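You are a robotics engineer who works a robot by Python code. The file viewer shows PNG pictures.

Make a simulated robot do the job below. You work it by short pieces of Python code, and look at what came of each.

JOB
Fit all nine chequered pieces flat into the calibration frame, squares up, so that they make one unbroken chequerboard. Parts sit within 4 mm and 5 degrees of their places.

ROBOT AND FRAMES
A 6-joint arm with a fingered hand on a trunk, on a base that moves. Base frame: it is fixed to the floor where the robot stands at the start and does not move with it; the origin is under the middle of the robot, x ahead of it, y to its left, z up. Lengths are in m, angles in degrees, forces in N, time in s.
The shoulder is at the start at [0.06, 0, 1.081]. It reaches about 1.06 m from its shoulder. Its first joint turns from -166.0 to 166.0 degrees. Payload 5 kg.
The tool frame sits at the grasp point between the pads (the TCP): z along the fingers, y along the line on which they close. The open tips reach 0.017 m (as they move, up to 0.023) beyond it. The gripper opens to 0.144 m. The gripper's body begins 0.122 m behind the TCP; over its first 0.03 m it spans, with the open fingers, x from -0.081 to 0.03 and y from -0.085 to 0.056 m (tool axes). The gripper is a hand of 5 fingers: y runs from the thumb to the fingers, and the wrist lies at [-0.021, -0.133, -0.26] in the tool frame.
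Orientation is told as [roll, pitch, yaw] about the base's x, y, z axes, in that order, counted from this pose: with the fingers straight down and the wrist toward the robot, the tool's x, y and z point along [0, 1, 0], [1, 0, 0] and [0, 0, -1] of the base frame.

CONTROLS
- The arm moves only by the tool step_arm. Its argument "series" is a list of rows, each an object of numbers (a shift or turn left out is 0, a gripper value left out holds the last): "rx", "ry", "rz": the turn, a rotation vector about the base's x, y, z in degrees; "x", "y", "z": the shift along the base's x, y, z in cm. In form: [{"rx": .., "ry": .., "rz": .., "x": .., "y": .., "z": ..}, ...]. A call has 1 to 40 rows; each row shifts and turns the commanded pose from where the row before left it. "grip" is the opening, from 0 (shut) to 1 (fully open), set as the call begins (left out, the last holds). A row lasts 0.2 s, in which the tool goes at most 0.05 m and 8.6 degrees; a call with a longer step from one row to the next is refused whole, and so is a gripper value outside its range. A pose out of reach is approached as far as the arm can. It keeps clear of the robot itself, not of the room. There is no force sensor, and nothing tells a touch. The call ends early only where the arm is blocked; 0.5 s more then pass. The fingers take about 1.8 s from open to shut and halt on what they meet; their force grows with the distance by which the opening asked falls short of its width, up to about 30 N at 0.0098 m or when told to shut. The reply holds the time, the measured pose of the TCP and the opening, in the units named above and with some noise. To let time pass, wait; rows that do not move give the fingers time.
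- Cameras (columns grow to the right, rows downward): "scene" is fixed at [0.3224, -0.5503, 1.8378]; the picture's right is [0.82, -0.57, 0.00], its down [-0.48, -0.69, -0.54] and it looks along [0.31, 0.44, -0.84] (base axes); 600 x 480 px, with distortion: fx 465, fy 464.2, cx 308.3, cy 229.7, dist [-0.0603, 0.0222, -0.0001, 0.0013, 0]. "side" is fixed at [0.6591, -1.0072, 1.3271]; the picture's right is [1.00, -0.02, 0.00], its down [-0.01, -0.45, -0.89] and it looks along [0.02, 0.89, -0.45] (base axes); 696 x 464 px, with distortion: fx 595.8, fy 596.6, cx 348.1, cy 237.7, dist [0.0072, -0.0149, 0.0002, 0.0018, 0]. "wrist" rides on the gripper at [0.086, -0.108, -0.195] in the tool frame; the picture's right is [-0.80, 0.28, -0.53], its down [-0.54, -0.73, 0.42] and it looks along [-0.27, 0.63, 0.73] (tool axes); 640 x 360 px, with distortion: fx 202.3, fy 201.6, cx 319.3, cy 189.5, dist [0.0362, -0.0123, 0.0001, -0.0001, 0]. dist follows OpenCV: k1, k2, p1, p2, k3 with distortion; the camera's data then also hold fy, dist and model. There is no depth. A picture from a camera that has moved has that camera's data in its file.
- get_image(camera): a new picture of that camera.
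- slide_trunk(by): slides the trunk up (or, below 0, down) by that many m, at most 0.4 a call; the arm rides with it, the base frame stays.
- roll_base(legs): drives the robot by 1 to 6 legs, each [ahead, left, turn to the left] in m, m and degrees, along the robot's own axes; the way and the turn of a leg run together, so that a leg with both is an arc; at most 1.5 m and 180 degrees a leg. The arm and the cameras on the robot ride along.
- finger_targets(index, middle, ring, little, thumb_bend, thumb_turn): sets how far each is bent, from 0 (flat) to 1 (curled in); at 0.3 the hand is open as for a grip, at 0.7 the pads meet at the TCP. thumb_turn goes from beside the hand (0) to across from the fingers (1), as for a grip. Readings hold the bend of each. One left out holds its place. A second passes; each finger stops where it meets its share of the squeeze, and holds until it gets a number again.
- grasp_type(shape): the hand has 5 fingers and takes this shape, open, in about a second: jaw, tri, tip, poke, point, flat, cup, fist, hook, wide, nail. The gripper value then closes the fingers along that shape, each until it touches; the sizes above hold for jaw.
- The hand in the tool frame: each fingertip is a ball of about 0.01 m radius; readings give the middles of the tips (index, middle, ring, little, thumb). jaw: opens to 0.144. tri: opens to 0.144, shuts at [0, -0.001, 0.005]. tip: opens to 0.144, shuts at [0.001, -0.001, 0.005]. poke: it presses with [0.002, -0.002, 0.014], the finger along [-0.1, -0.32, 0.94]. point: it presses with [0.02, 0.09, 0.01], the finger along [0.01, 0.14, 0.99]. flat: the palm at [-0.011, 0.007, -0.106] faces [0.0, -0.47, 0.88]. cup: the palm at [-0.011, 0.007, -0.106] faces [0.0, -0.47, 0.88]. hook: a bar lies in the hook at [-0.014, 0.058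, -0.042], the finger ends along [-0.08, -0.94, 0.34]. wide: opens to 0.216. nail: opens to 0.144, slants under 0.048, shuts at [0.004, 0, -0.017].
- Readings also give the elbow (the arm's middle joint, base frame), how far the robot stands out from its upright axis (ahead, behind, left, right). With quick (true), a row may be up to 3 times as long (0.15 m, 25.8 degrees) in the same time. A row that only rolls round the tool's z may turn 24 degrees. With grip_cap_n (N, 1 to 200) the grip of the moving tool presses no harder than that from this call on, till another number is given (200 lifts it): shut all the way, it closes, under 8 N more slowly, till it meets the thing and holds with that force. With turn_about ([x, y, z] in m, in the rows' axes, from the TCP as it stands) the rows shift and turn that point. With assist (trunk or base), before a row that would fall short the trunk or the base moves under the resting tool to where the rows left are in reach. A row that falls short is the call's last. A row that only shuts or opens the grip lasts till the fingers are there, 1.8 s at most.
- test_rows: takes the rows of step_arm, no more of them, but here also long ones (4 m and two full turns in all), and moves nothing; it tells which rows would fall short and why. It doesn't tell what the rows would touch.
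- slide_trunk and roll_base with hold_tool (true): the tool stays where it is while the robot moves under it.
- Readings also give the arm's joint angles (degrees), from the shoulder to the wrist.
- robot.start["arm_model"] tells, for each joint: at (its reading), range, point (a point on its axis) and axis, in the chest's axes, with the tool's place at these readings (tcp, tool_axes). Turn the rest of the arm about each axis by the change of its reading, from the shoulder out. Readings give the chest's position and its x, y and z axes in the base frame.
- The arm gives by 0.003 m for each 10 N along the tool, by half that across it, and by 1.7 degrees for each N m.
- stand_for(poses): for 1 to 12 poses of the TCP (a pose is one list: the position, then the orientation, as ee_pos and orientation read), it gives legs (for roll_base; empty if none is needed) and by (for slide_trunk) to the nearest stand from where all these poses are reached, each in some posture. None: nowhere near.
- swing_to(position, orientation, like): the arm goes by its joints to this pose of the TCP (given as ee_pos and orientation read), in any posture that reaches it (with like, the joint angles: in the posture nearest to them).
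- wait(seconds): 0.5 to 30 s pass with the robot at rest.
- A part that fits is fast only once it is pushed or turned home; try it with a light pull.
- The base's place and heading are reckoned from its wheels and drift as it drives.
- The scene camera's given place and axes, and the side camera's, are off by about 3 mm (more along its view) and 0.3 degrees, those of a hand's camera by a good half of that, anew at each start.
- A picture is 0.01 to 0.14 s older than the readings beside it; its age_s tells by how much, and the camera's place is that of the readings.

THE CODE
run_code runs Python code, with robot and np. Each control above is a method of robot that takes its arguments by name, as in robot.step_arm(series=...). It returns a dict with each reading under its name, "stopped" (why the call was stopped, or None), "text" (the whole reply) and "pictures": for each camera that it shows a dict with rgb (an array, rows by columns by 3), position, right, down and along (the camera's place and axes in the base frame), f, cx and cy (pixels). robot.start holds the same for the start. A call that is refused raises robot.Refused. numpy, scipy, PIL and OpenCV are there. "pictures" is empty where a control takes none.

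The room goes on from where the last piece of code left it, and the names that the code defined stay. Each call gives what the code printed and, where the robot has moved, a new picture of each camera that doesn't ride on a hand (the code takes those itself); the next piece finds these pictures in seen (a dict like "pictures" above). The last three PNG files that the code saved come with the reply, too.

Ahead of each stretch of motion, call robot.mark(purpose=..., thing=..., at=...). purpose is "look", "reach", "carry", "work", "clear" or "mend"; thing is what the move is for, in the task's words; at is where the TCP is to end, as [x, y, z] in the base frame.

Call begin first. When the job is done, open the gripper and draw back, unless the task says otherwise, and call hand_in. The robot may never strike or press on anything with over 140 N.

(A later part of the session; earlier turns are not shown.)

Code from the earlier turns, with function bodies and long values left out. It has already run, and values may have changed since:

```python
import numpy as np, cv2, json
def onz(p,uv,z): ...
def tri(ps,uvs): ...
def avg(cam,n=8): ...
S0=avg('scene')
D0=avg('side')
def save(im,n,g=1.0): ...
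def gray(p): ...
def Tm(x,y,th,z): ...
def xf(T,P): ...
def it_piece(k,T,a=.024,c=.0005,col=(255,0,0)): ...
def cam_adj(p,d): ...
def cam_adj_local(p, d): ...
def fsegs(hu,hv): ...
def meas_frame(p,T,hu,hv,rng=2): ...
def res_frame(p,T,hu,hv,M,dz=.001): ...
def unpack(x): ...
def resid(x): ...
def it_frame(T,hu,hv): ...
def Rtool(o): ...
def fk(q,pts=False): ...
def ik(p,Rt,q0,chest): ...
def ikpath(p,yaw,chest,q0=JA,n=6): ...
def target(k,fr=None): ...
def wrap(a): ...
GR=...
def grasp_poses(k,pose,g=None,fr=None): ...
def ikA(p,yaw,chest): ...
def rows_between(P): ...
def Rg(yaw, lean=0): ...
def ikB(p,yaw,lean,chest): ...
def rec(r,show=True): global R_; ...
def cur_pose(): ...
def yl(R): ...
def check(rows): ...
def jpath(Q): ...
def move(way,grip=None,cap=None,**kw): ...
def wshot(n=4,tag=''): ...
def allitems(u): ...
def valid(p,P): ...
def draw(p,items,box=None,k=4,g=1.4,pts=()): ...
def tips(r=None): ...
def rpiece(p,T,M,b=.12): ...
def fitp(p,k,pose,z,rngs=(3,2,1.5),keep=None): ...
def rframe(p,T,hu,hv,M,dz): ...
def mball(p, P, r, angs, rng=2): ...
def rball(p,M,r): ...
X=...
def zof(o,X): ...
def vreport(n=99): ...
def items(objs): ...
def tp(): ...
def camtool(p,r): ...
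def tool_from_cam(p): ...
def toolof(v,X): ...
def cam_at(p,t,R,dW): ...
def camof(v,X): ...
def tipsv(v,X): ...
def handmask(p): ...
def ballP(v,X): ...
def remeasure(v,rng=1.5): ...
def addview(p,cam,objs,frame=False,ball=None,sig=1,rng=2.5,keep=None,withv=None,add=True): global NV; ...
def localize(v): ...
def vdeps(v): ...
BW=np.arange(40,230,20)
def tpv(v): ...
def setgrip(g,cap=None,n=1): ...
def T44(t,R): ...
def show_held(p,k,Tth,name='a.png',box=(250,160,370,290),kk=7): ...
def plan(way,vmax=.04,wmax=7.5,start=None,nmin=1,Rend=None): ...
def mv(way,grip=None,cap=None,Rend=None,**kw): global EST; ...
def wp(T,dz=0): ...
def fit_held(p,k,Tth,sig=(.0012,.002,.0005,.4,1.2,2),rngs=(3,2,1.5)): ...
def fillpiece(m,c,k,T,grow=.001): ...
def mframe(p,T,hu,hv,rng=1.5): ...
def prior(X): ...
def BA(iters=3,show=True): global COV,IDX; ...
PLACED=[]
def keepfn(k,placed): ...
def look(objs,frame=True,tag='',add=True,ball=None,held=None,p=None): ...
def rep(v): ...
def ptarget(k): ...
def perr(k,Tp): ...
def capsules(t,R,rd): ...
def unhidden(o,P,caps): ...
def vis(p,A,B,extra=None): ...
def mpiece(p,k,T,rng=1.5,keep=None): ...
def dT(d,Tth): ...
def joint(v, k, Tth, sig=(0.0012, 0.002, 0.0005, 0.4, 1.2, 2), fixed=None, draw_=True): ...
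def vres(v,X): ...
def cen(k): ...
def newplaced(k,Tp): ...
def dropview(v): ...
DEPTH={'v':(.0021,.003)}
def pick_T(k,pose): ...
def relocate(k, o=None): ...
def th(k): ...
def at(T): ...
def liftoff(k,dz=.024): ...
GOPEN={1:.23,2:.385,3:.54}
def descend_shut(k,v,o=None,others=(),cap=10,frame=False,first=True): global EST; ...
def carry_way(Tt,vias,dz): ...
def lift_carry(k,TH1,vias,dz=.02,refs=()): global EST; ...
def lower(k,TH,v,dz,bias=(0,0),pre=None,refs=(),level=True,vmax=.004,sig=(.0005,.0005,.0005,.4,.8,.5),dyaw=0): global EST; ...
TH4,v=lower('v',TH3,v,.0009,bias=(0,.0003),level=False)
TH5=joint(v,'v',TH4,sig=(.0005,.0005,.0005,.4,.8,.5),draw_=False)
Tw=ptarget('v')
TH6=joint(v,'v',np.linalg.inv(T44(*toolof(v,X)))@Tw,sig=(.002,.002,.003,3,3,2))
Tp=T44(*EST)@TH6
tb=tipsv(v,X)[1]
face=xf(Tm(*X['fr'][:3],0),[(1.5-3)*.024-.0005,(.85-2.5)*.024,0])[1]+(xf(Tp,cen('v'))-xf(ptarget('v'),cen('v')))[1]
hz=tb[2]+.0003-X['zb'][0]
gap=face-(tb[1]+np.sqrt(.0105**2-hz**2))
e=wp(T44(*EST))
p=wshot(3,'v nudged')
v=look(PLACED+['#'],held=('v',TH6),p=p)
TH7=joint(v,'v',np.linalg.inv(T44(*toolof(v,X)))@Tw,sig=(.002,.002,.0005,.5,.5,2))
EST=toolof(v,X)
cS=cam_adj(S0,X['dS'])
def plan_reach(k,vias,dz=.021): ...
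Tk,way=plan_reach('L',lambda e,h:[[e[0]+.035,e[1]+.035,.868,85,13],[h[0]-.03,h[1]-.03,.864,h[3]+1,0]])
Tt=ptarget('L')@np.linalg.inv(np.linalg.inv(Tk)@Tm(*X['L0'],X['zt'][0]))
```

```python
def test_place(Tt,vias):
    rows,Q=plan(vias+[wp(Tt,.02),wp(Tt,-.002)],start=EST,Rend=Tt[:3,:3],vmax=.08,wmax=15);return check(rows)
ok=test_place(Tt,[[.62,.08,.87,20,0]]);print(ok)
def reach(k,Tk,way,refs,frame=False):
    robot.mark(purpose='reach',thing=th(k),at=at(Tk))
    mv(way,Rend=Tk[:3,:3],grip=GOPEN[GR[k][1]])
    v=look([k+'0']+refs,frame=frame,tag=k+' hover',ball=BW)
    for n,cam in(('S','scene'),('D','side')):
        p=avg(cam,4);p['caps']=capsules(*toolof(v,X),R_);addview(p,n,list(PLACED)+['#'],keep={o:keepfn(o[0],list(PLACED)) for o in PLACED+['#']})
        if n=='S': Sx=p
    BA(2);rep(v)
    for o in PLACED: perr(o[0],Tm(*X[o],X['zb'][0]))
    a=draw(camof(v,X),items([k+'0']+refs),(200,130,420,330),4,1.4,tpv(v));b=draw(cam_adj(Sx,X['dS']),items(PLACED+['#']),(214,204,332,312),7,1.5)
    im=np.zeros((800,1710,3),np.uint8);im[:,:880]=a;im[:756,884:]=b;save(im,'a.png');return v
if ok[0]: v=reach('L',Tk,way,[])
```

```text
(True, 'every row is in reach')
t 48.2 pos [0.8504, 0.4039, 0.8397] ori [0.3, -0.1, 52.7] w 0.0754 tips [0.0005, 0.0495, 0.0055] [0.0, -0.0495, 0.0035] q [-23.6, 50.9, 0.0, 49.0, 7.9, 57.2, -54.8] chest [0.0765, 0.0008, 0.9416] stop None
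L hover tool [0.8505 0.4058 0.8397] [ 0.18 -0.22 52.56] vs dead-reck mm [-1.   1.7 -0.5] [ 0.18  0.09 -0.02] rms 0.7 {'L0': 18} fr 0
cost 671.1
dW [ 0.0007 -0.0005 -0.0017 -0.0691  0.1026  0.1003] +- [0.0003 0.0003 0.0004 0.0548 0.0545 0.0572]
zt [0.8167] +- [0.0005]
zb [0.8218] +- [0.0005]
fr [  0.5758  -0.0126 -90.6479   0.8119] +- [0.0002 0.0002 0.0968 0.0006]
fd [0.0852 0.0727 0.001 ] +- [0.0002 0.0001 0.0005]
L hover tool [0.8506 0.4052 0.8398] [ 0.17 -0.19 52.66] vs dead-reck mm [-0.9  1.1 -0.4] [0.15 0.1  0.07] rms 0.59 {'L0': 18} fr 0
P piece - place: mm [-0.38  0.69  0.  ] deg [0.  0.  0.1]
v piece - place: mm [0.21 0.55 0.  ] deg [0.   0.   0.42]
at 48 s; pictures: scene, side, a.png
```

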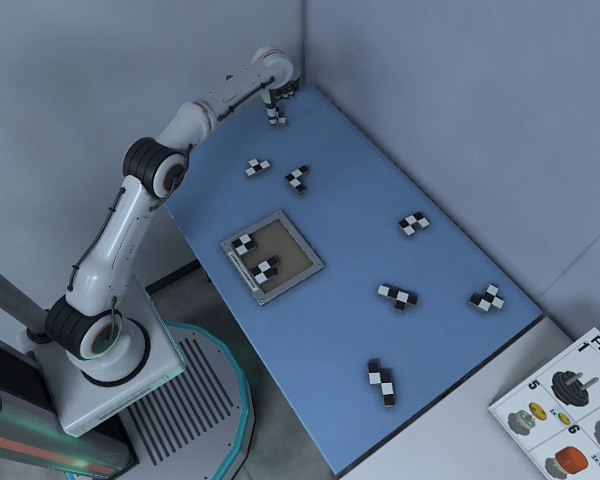

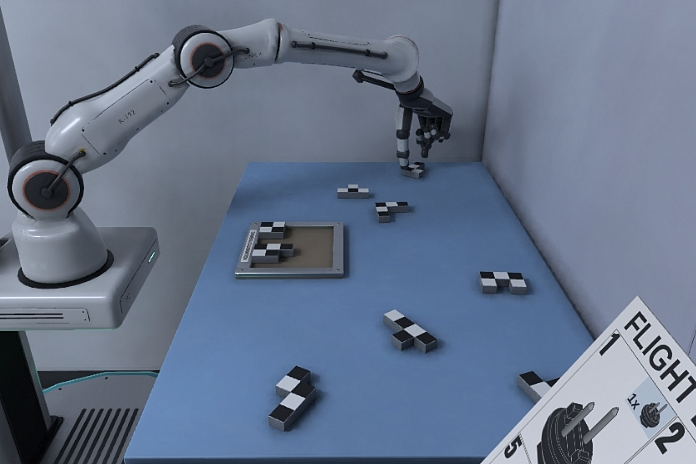

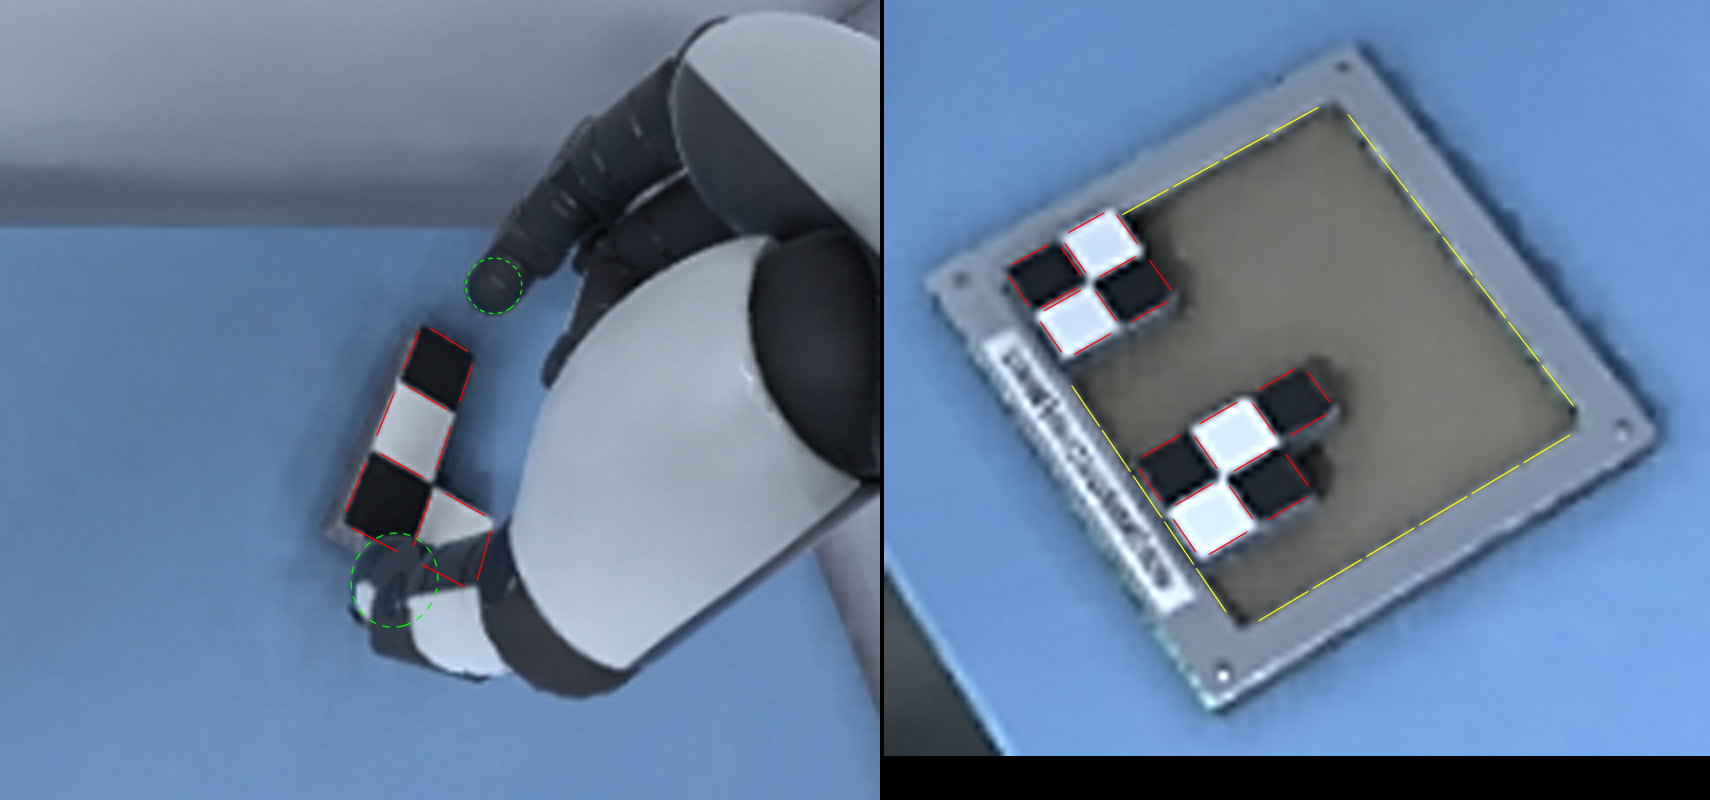

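```python
TH1,v=descend_shut('L',v)
if TH1 is not None:
    TH2,v=lift_carry('L',TH1,lambda h:[[.80,.345,.866,46,0],[.63,.12,.87,14,0],[h[0]+.012,h[1]+.012,.862,h[3]+1,0]],refs=['T0','V0','Y0','U0'])
```

```text
t 49.7 pos [0.8538, 0.403, 0.8198] ori [0.3, -0.1, 52.7] w 0.0754 tips [0.0005, 0.0495, 0.0055] [0.0, -0.0495, 0.0035] q [-23.3, 51.7, 0.0, 50.6, 9.6, 54.8, -55.6] chest [0.0765, 0.0008, 0.9416] stop None
L down tool [0.8522 0.4032 0.8188] [ 0.17 -0.13 52.66] vs dead-reck mm [ 0.9 -0.4 -0.4] [ 0.1   0.14 -0.29] rms 0.62 {'L0': 16} fr 0
shut tip centres under the top, mm [4.2 2.4] tool-Tk mm [ 0.9 -0.4 -0.8]
t 51.0 pos [0.8538, 0.4029, 0.8201] ori [0.3, -0.1, 52.7] w 0.0648 tips [-0.0001, 0.0435, 0.006] [0.0001, -0.0434, 0.0041] q [-23.4, 51.6, 0.0, 50.6, 9.6, 54.8, -55.6] chest [0.0765, 0.0008, 0.9416] stop None
held L shift mm [ 0.4   1.44 -0.02] turn [-0.1   0.55  0.22] +- [0.21 0.28 0.46] [0.37 0.74 0.26] n 14 rms 0.71
t 52.2 pos [0.8519, 0.4023, 0.8409] ori [0.3, -0.1, 52.7] w 0.0647 tips [-0.0001, 0.0435, 0.006] [0.0001, -0.0434, 0.0041] q [-23.3, 50.9, 0.0, 48.9, 8.0, 57.4, -55.1] chest [0.0765, 0.0008, 0.9416] stop None
held L shift mm [-0.24  0.07 -0.21] turn [-0.05  0.3  -0.69] +- [0.32 0.43 0.71] [0.49 0.81 0.27] n 14 rms 0.51
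t 56.3 pos [0.5402, 0.0066, 0.8441] ori [-0.5, 0.3, -0.8] w 0.0644 tips [-0.0001, 0.0435, 0.006] [0.0012, -0.0436, 0.0037] q [2.2, -22.5, 0.0, 143.5, -5.3, 25.9, -9.2] chest [0.0755, 0.0015, 0.9418] stop None
L over tool [0.5393 0.0064 0.8448] [-0.6   0.41 -0.77] vs dead-reck mm [-0.3 -0.7  0.5] [-0.22  0.44 -0.05] rms 0.92 {'vf': 10, '#': 4, 'T0': 26, 'V0': 32, 'U0': 7} fr 6
in hand [-0.24 -0.05  0.38] [-0.04 -0.24  0.14] edges {'S': (8, np.float64(0.33)), 'D': (19, np.float64(0.13))} wrist 14 sd [0.11 0.14 0.14 0.45 0.29 0.23]
L over tool [0.5393 0.0064 0.8444] [-0.55  0.35 -0.76] vs dead-reck mm [-0.3 -0.8  0.1] [-0.16  0.37 -0.04] rms 0.95 {'vf': 10, '#': 4, 'T0': 26, 'V0': 32, 'U0': 7} fr 6
L piece - place: mm [-0.39 -0.99 19.78] deg [-0.4   0.34 -0.18]
at 56 s; pictures: scene, side, b.png, a.png
```

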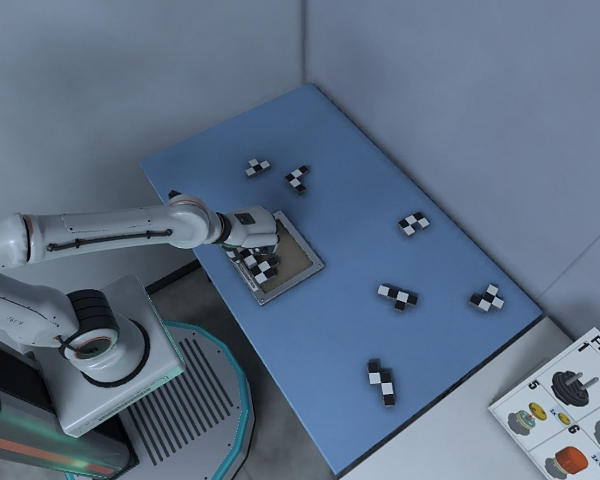

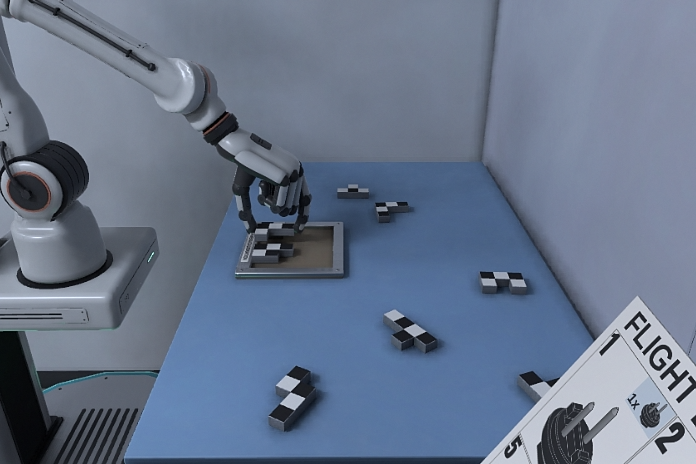

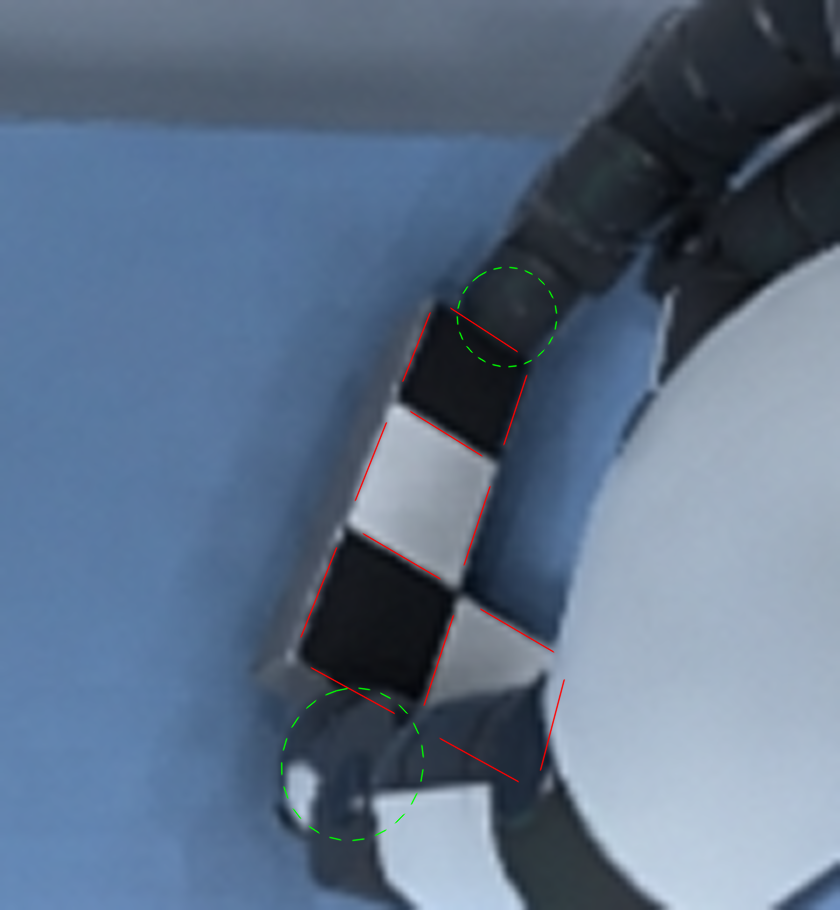

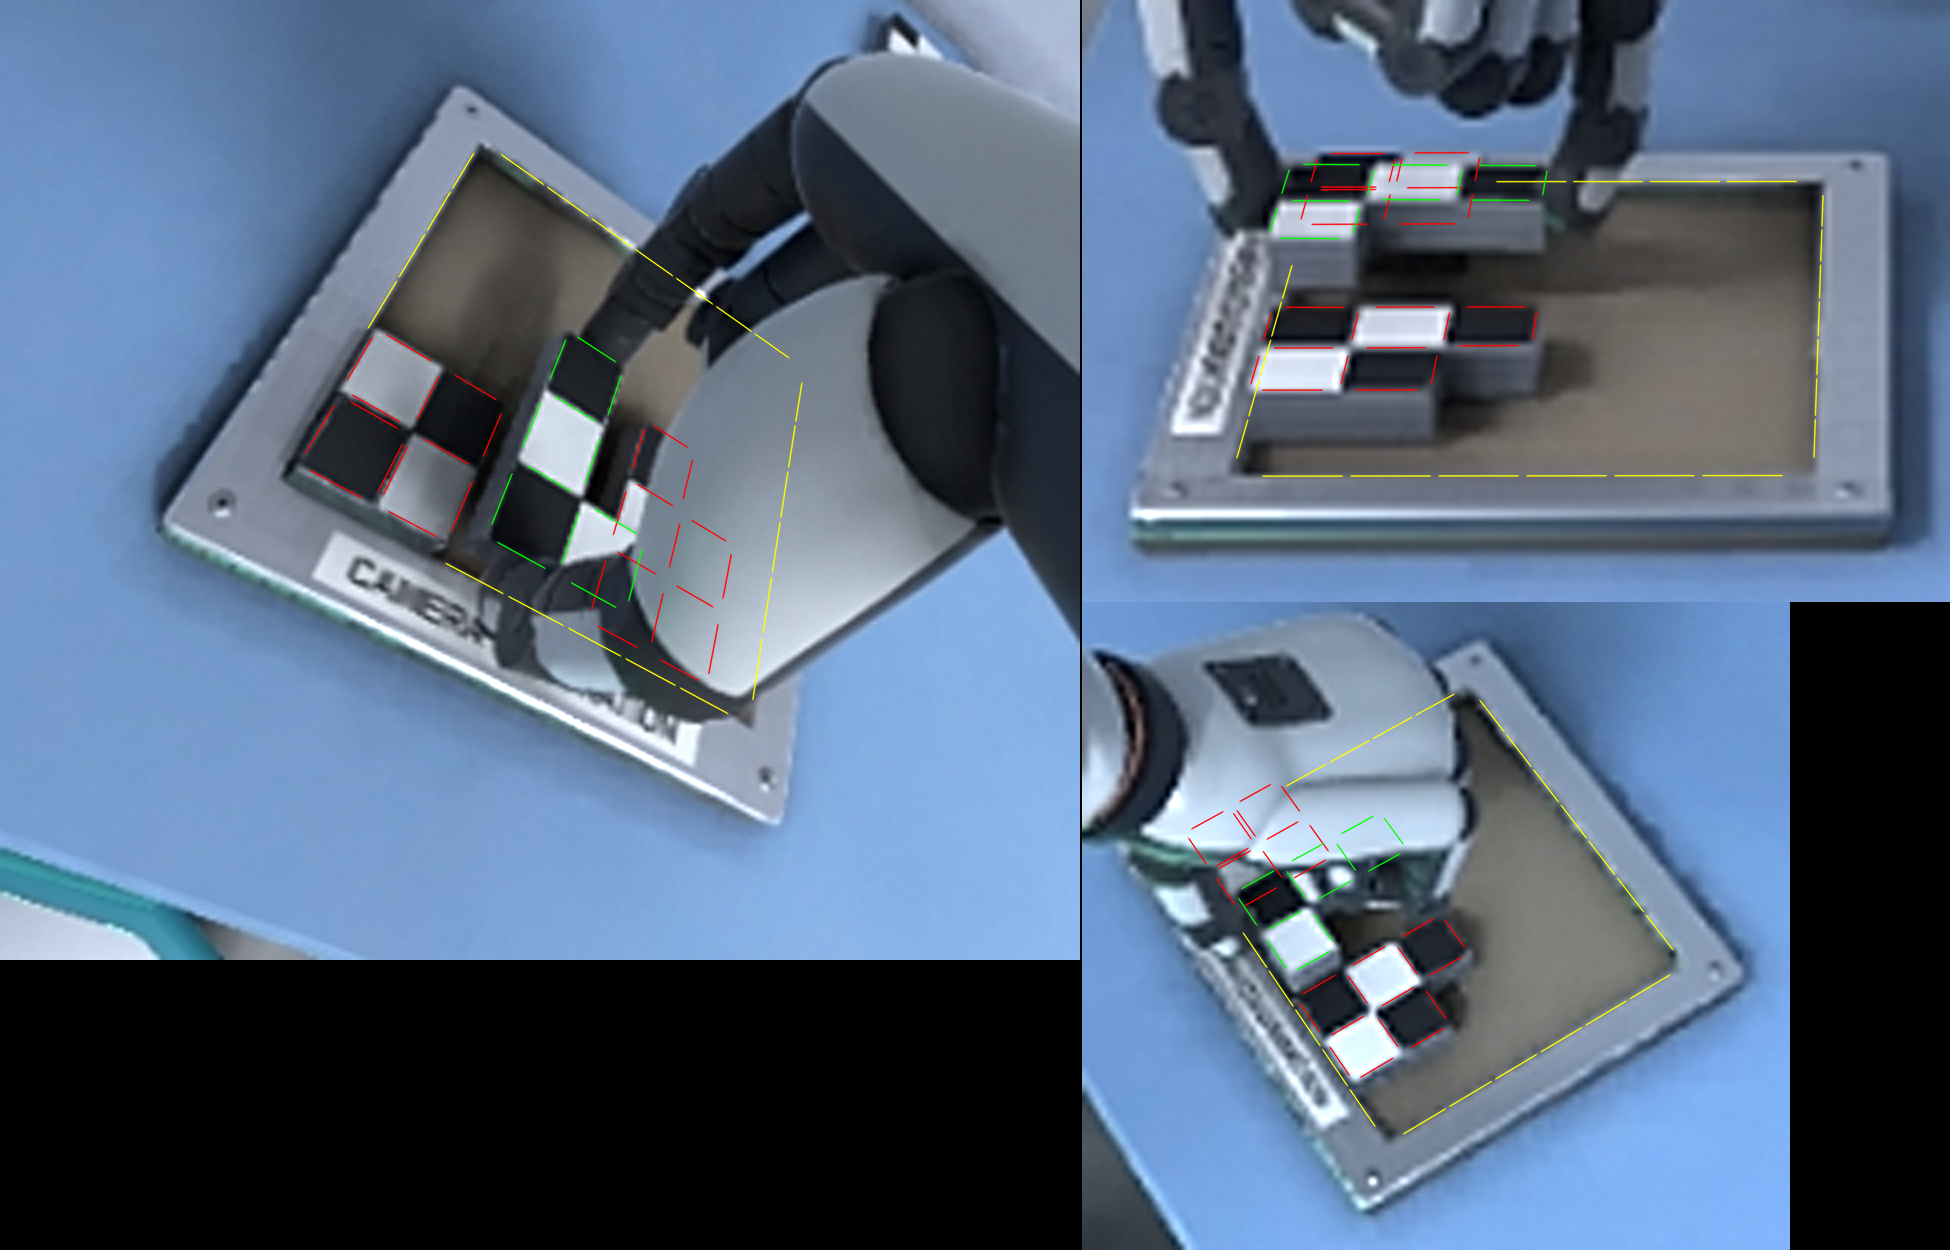

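```python
cD=cam_adj(v['fixed']['D'],X['dD']);ti,tb=tipsv(v,X)
tk=[(np.array([t+[-.016,0,-d]]),np.array([t+[.016,0,-d]]),(255,0,0)) for d in(.010,.0125,.015) for t in(ti,tb)]
save(draw(cD,tk,(235,205,315,245),18,2.0,[(ti,.0094),(tb,.0105)]),'c.png')
TH3,v=lower('L',TH2,v,.0165,bias=(0,.0006),refs=['T0','V0','U0'])
```

```text
t 57.0 pos [0.54, 0.0084, 0.8412] ori [-0.1, -0.1, -0.2] w 0.0644 tips [-0.0001, 0.0435, 0.006] [0.0012, -0.0436, 0.0037] q [2.5, -22.2, 0.0, 143.7, -2.9, 25.0, -11.4] chest [0.0755, 0.0014, 0.9418] stop None
L low tool [0.541  0.0083 0.8416] [-0.24  0.15 -0.32] vs dead-reck mm [1.3 0.3 0.5] [0.02 0.04 0.28] rms 0.78 {'vf': 9, '#': 4, 'T0': 26, 'V0': 32, 'U0': 4} fr 5
in hand [ 0.07 -0.05 -0.16] [-0.17 -0.02  0.03] edges {'S': (8, np.float64(0.12)), 'D': (20, np.float64(0.06))} wrist 14 sd [0.1  0.14 0.12 0.39 0.26 0.21]
L low tool [0.5408 0.0083 0.8418] [-0.27  0.16 -0.34] vs dead-reck mm [1.2 0.4 0.7] [-0.01  0.05  0.26] rms 0.82 {'vf': 9, '#': 4, 'T0': 26, 'V0': 32, 'U0': 5} fr 5
L piece - place: mm [ 1.11  1.03 17.31] deg [-0.15 -0.02  0.22]
at 57 s; pictures: scene, side, c.png, a.png
```

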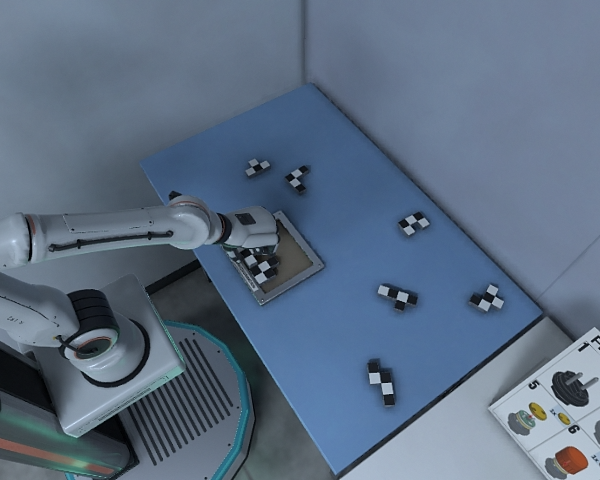

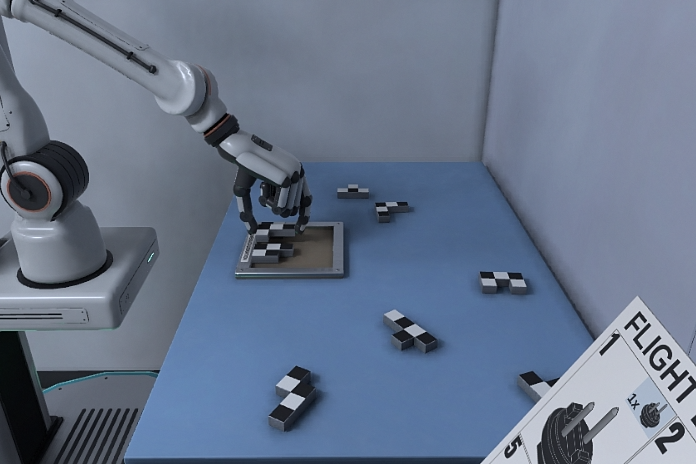

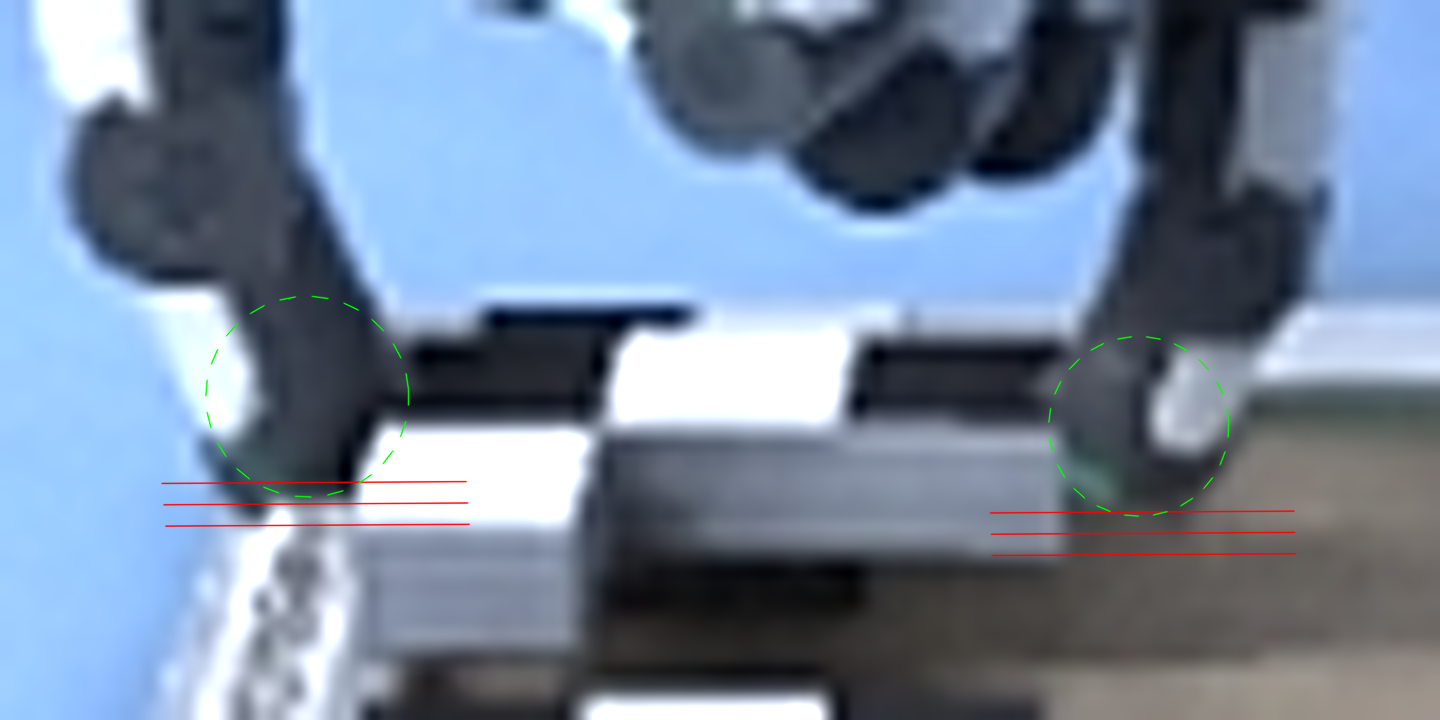

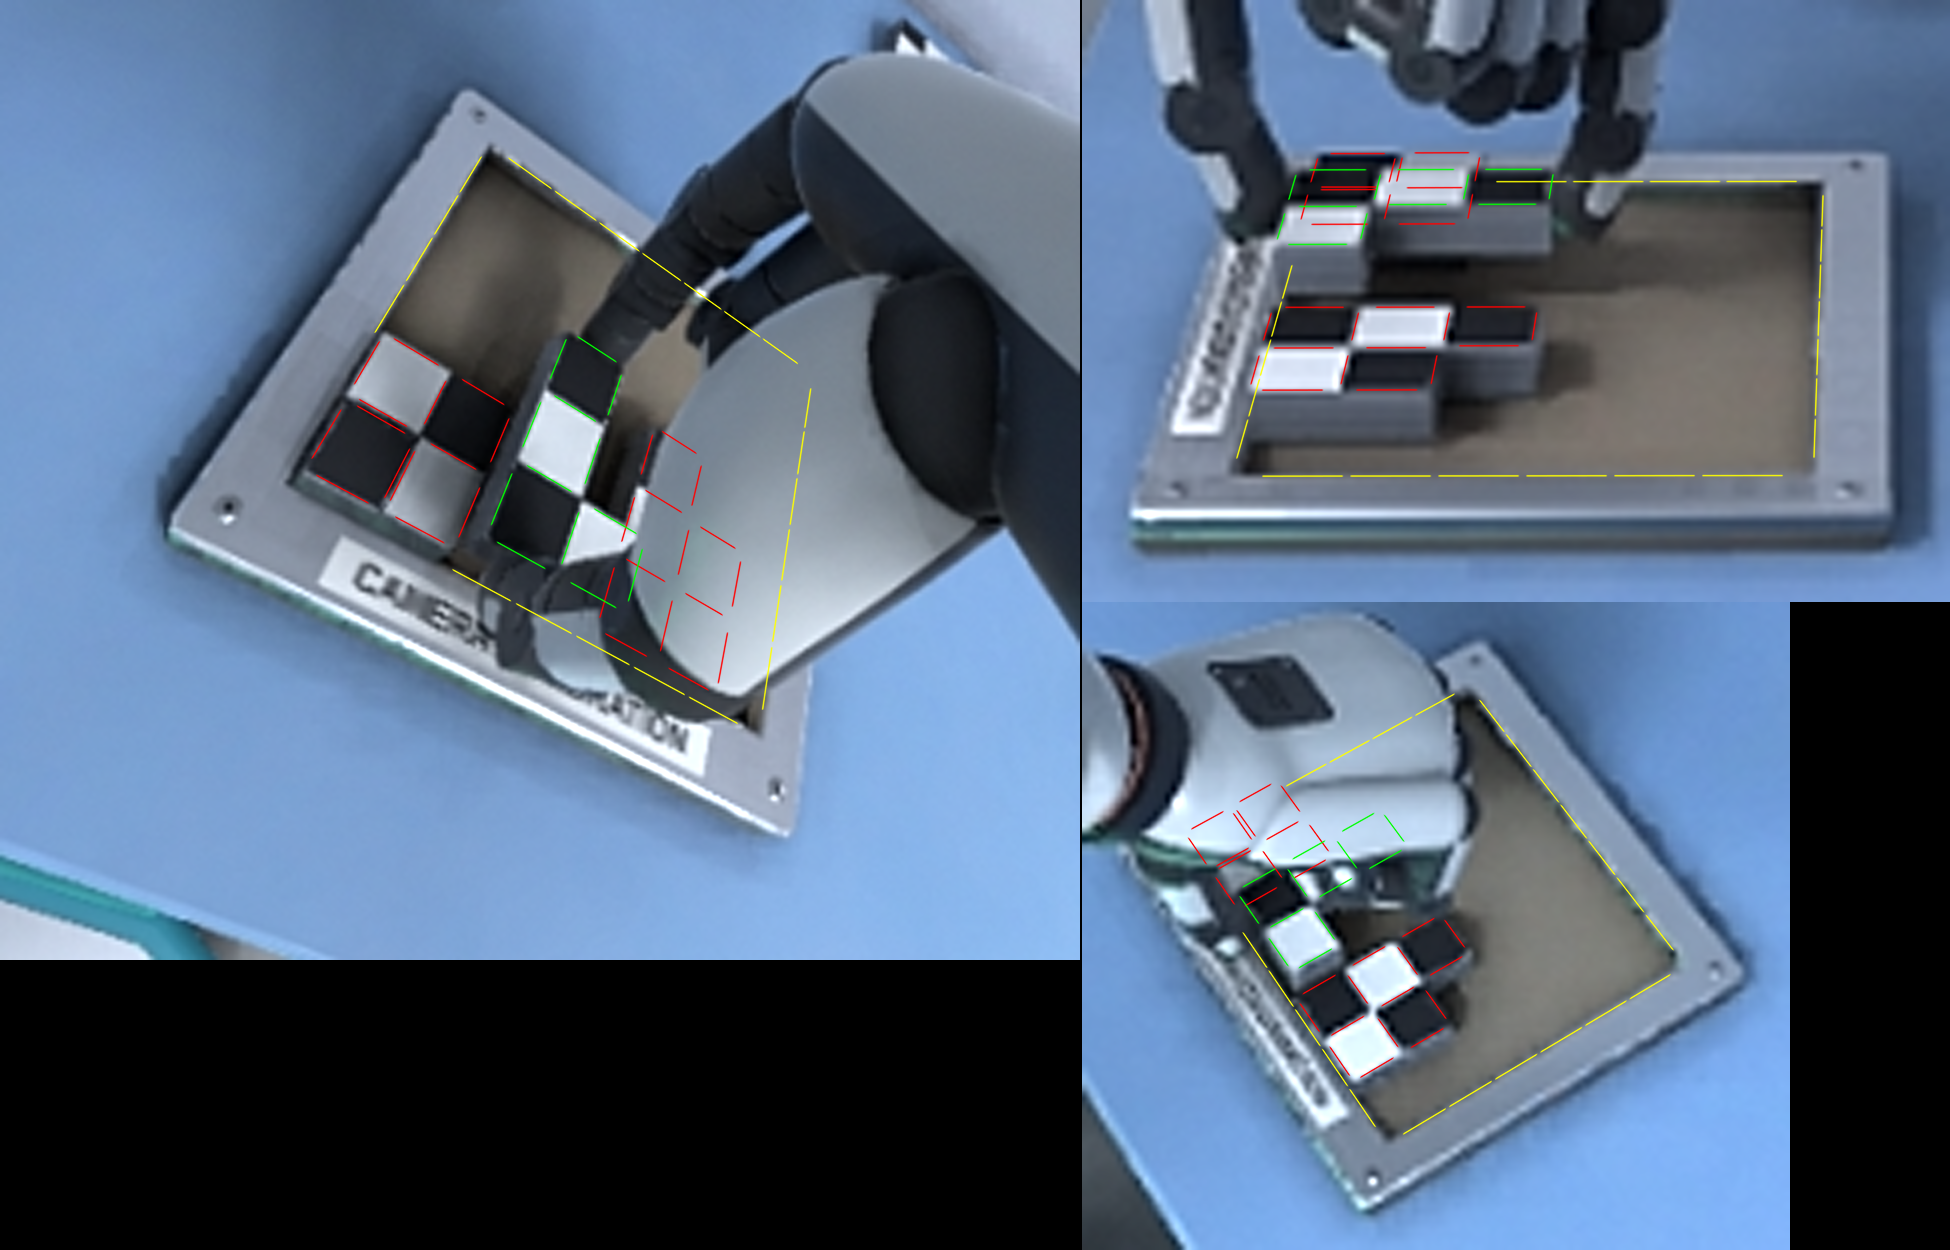

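```python
TH4,v=lower('L',TH3,v,.0068,bias=(.0001,.0006),pre=.0155,refs=['T0','V0','U0'],level=False,vmax=.003)
print('thumb centre over rim',tipsv(v,X)[1][2]-X['fr'][3])
```

```text
t 58.5 pos [0.5386, 0.0079, 0.8323] ori [-0.1, 0.0, -0.8] w 0.0646 tips [-0.0001, 0.0435, 0.006] [0.0005, -0.0425, 0.0044] q [2.4, -21.6, 0.0, 144.9, -3.0, 22.8, -9.8] chest [0.0755, 0.0015, 0.9418] stop None
L low tool [0.5385 0.0075 0.832 ] [-0.21  0.13 -0.78] vs dead-reck mm [-1.3 -0.4  0.7] [ 0.06 -0.04 -0.25] rms 0.7 {'vf': 9, '#': 4, 'T0': 26, 'V0': 32, 'U0': 12} fr 5
in hand [-0.29  0.29 -0.  ] [ 0.2   0.3  -0.48] edges {'S': (7, np.float64(0.07)), 'D': (21, np.float64(0.1))} wrist 14 sd [0.1  0.14 0.12 0.38 0.26 0.26]
L low tool [0.5386 0.0075 0.8319] [-0.2   0.11 -0.78] vs dead-reck mm [-1.2 -0.4  0.6] [ 0.07 -0.06 -0.24] rms 0.7 {'vf': 9, '#': 4, 'T0': 26, 'V0': 32, 'U0': 12} fr 5
L piece - place: mm [-0.84 -0.16  7.4 ] deg [0.22 0.12 0.26]
thumb centre over rim 0.015681964898973777
at 59 s; pictures: scene, side, a.png
```

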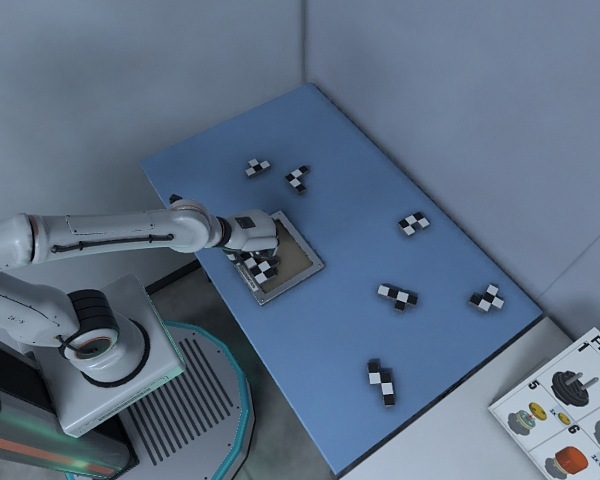

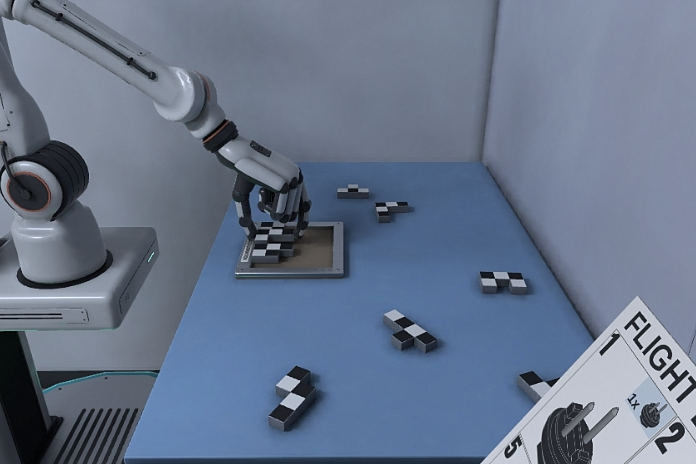

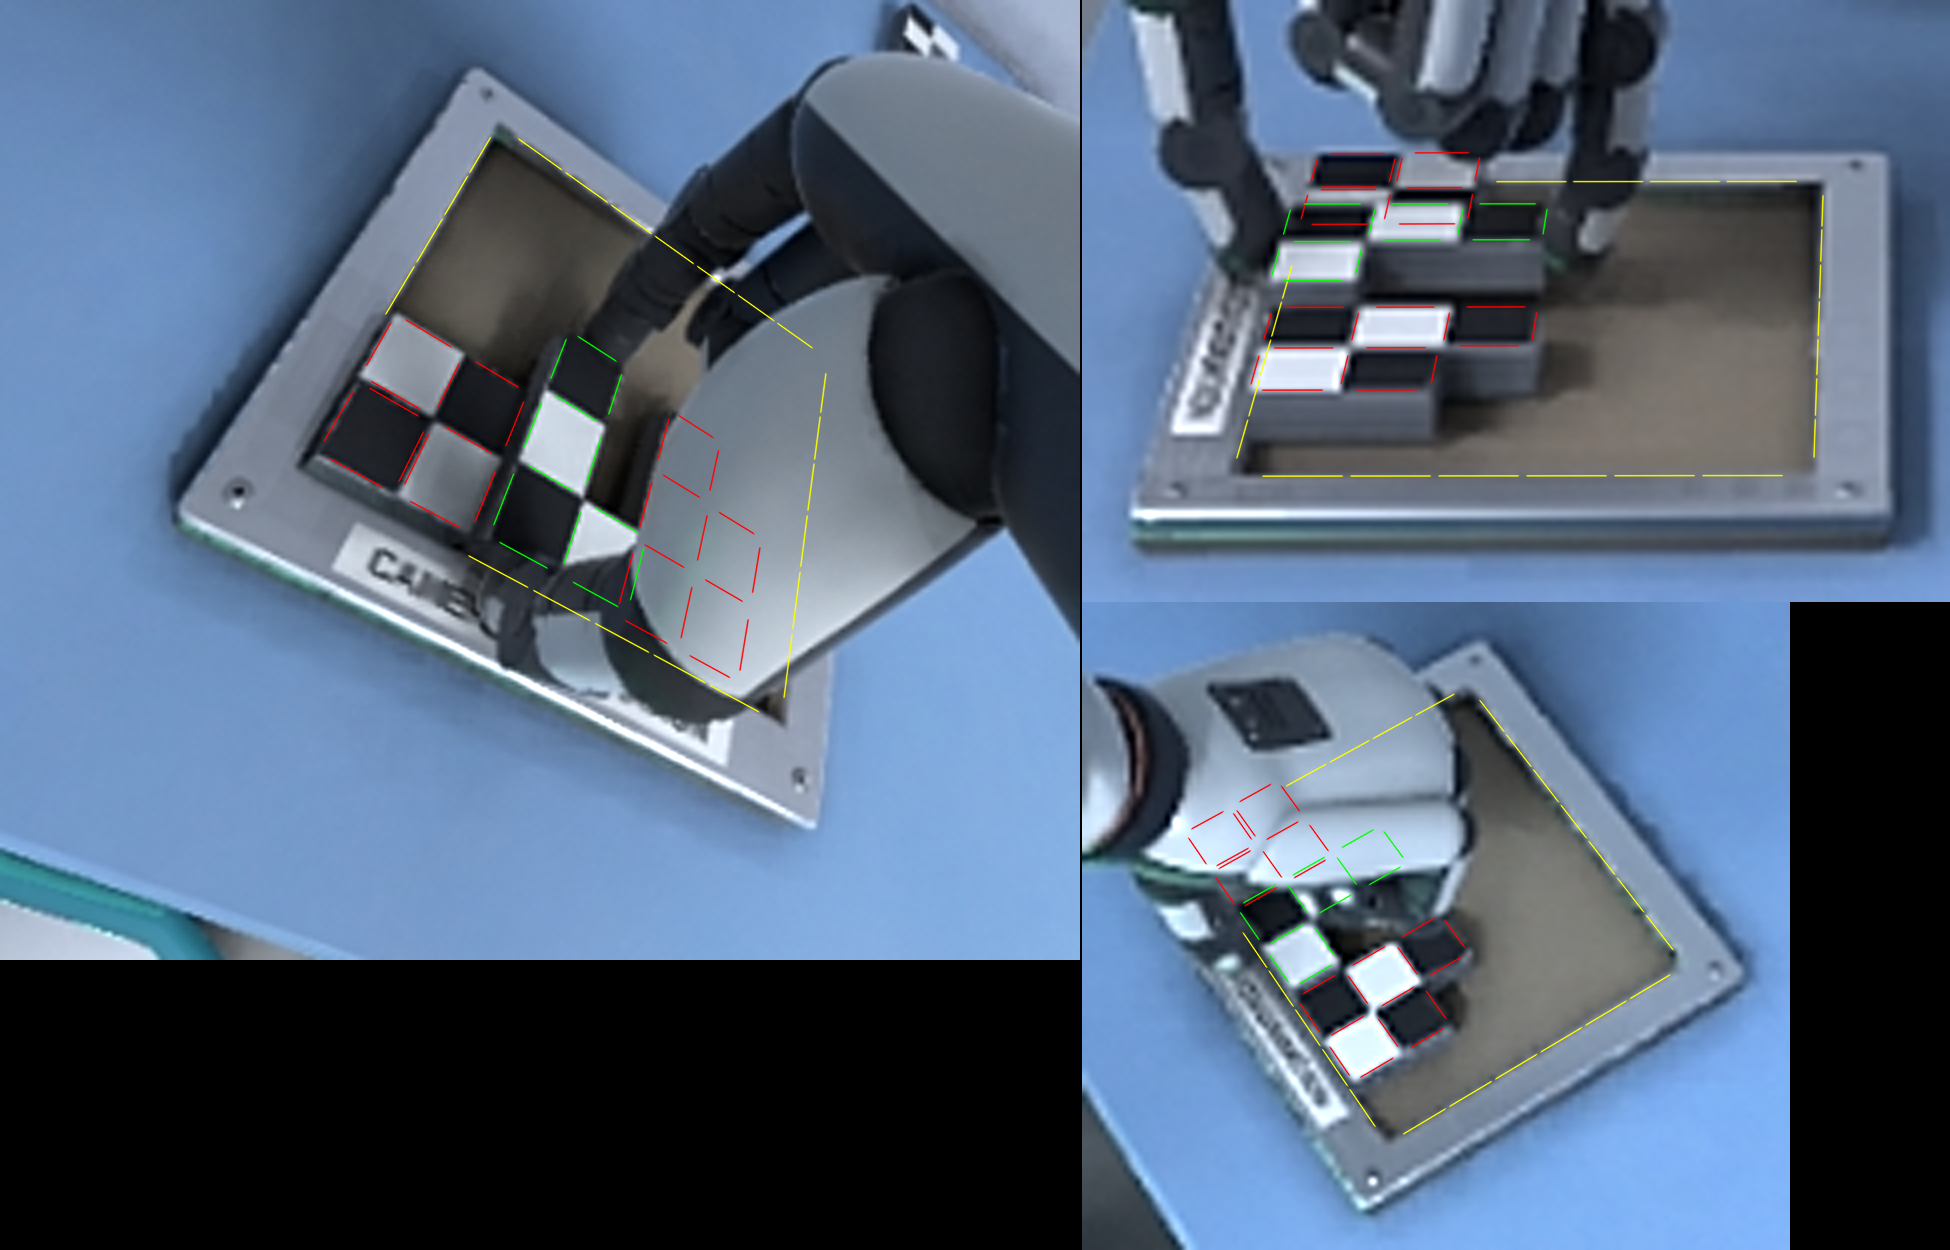

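```python
TH5,v=lower('L',TH4,v,.0046,bias=(-.0002,.0004),refs=['T0','V0','U0'],level=False,vmax=.003)
print('thumb centre over rim',tipsv(v,X)[1][2]-X['fr'][3])
```

```text
t 59.4 pos [0.5393, 0.0093, 0.8288] ori [-0.1, 0.1, -0.8] w 0.0647 tips [-0.0001, 0.0435, 0.006] [0.0005, -0.0425, 0.0044] q [2.3, -21.2, 0.0, 144.9, -3.1, 22.4, -9.4] chest [0.0754, 0.0015, 0.9419] stop None
L low tool [0.5396 0.0081 0.8294] [-0.22  0.13 -0.78] vs dead-reck mm [0.4 0.1 0.3] [-0.02  0.02  0.23] rms 0.73 {'vf': 8, '#': 4, 'T0': 26, 'V0': 32, 'U0': 13} fr 5
in hand [ 0.05  0.12 -0.1 ] [ 0.13 -0.19 -0.09] edges {'S': (7, np.float64(0.12)), 'D': (20, np.float64(0.12))} wrist 14 sd [0.1  0.15 0.13 0.37 0.27 0.24]
L low tool [0.5396 0.0081 0.8294] [-0.23  0.13 -0.78] vs dead-reck mm [0.4 0.1 0.4] [-0.03  0.03  0.23] rms 0.72 {'vf': 8, '#': 4, 'T0': 26, 'V0': 32, 'U0': 13} fr 5
L piece - place: mm [0.29 0.55 5.08] deg [0.   0.28 0.35]
thumb centre over rim 0.013257288114629673
at 59 s; pictures: scene, side, a.png
```

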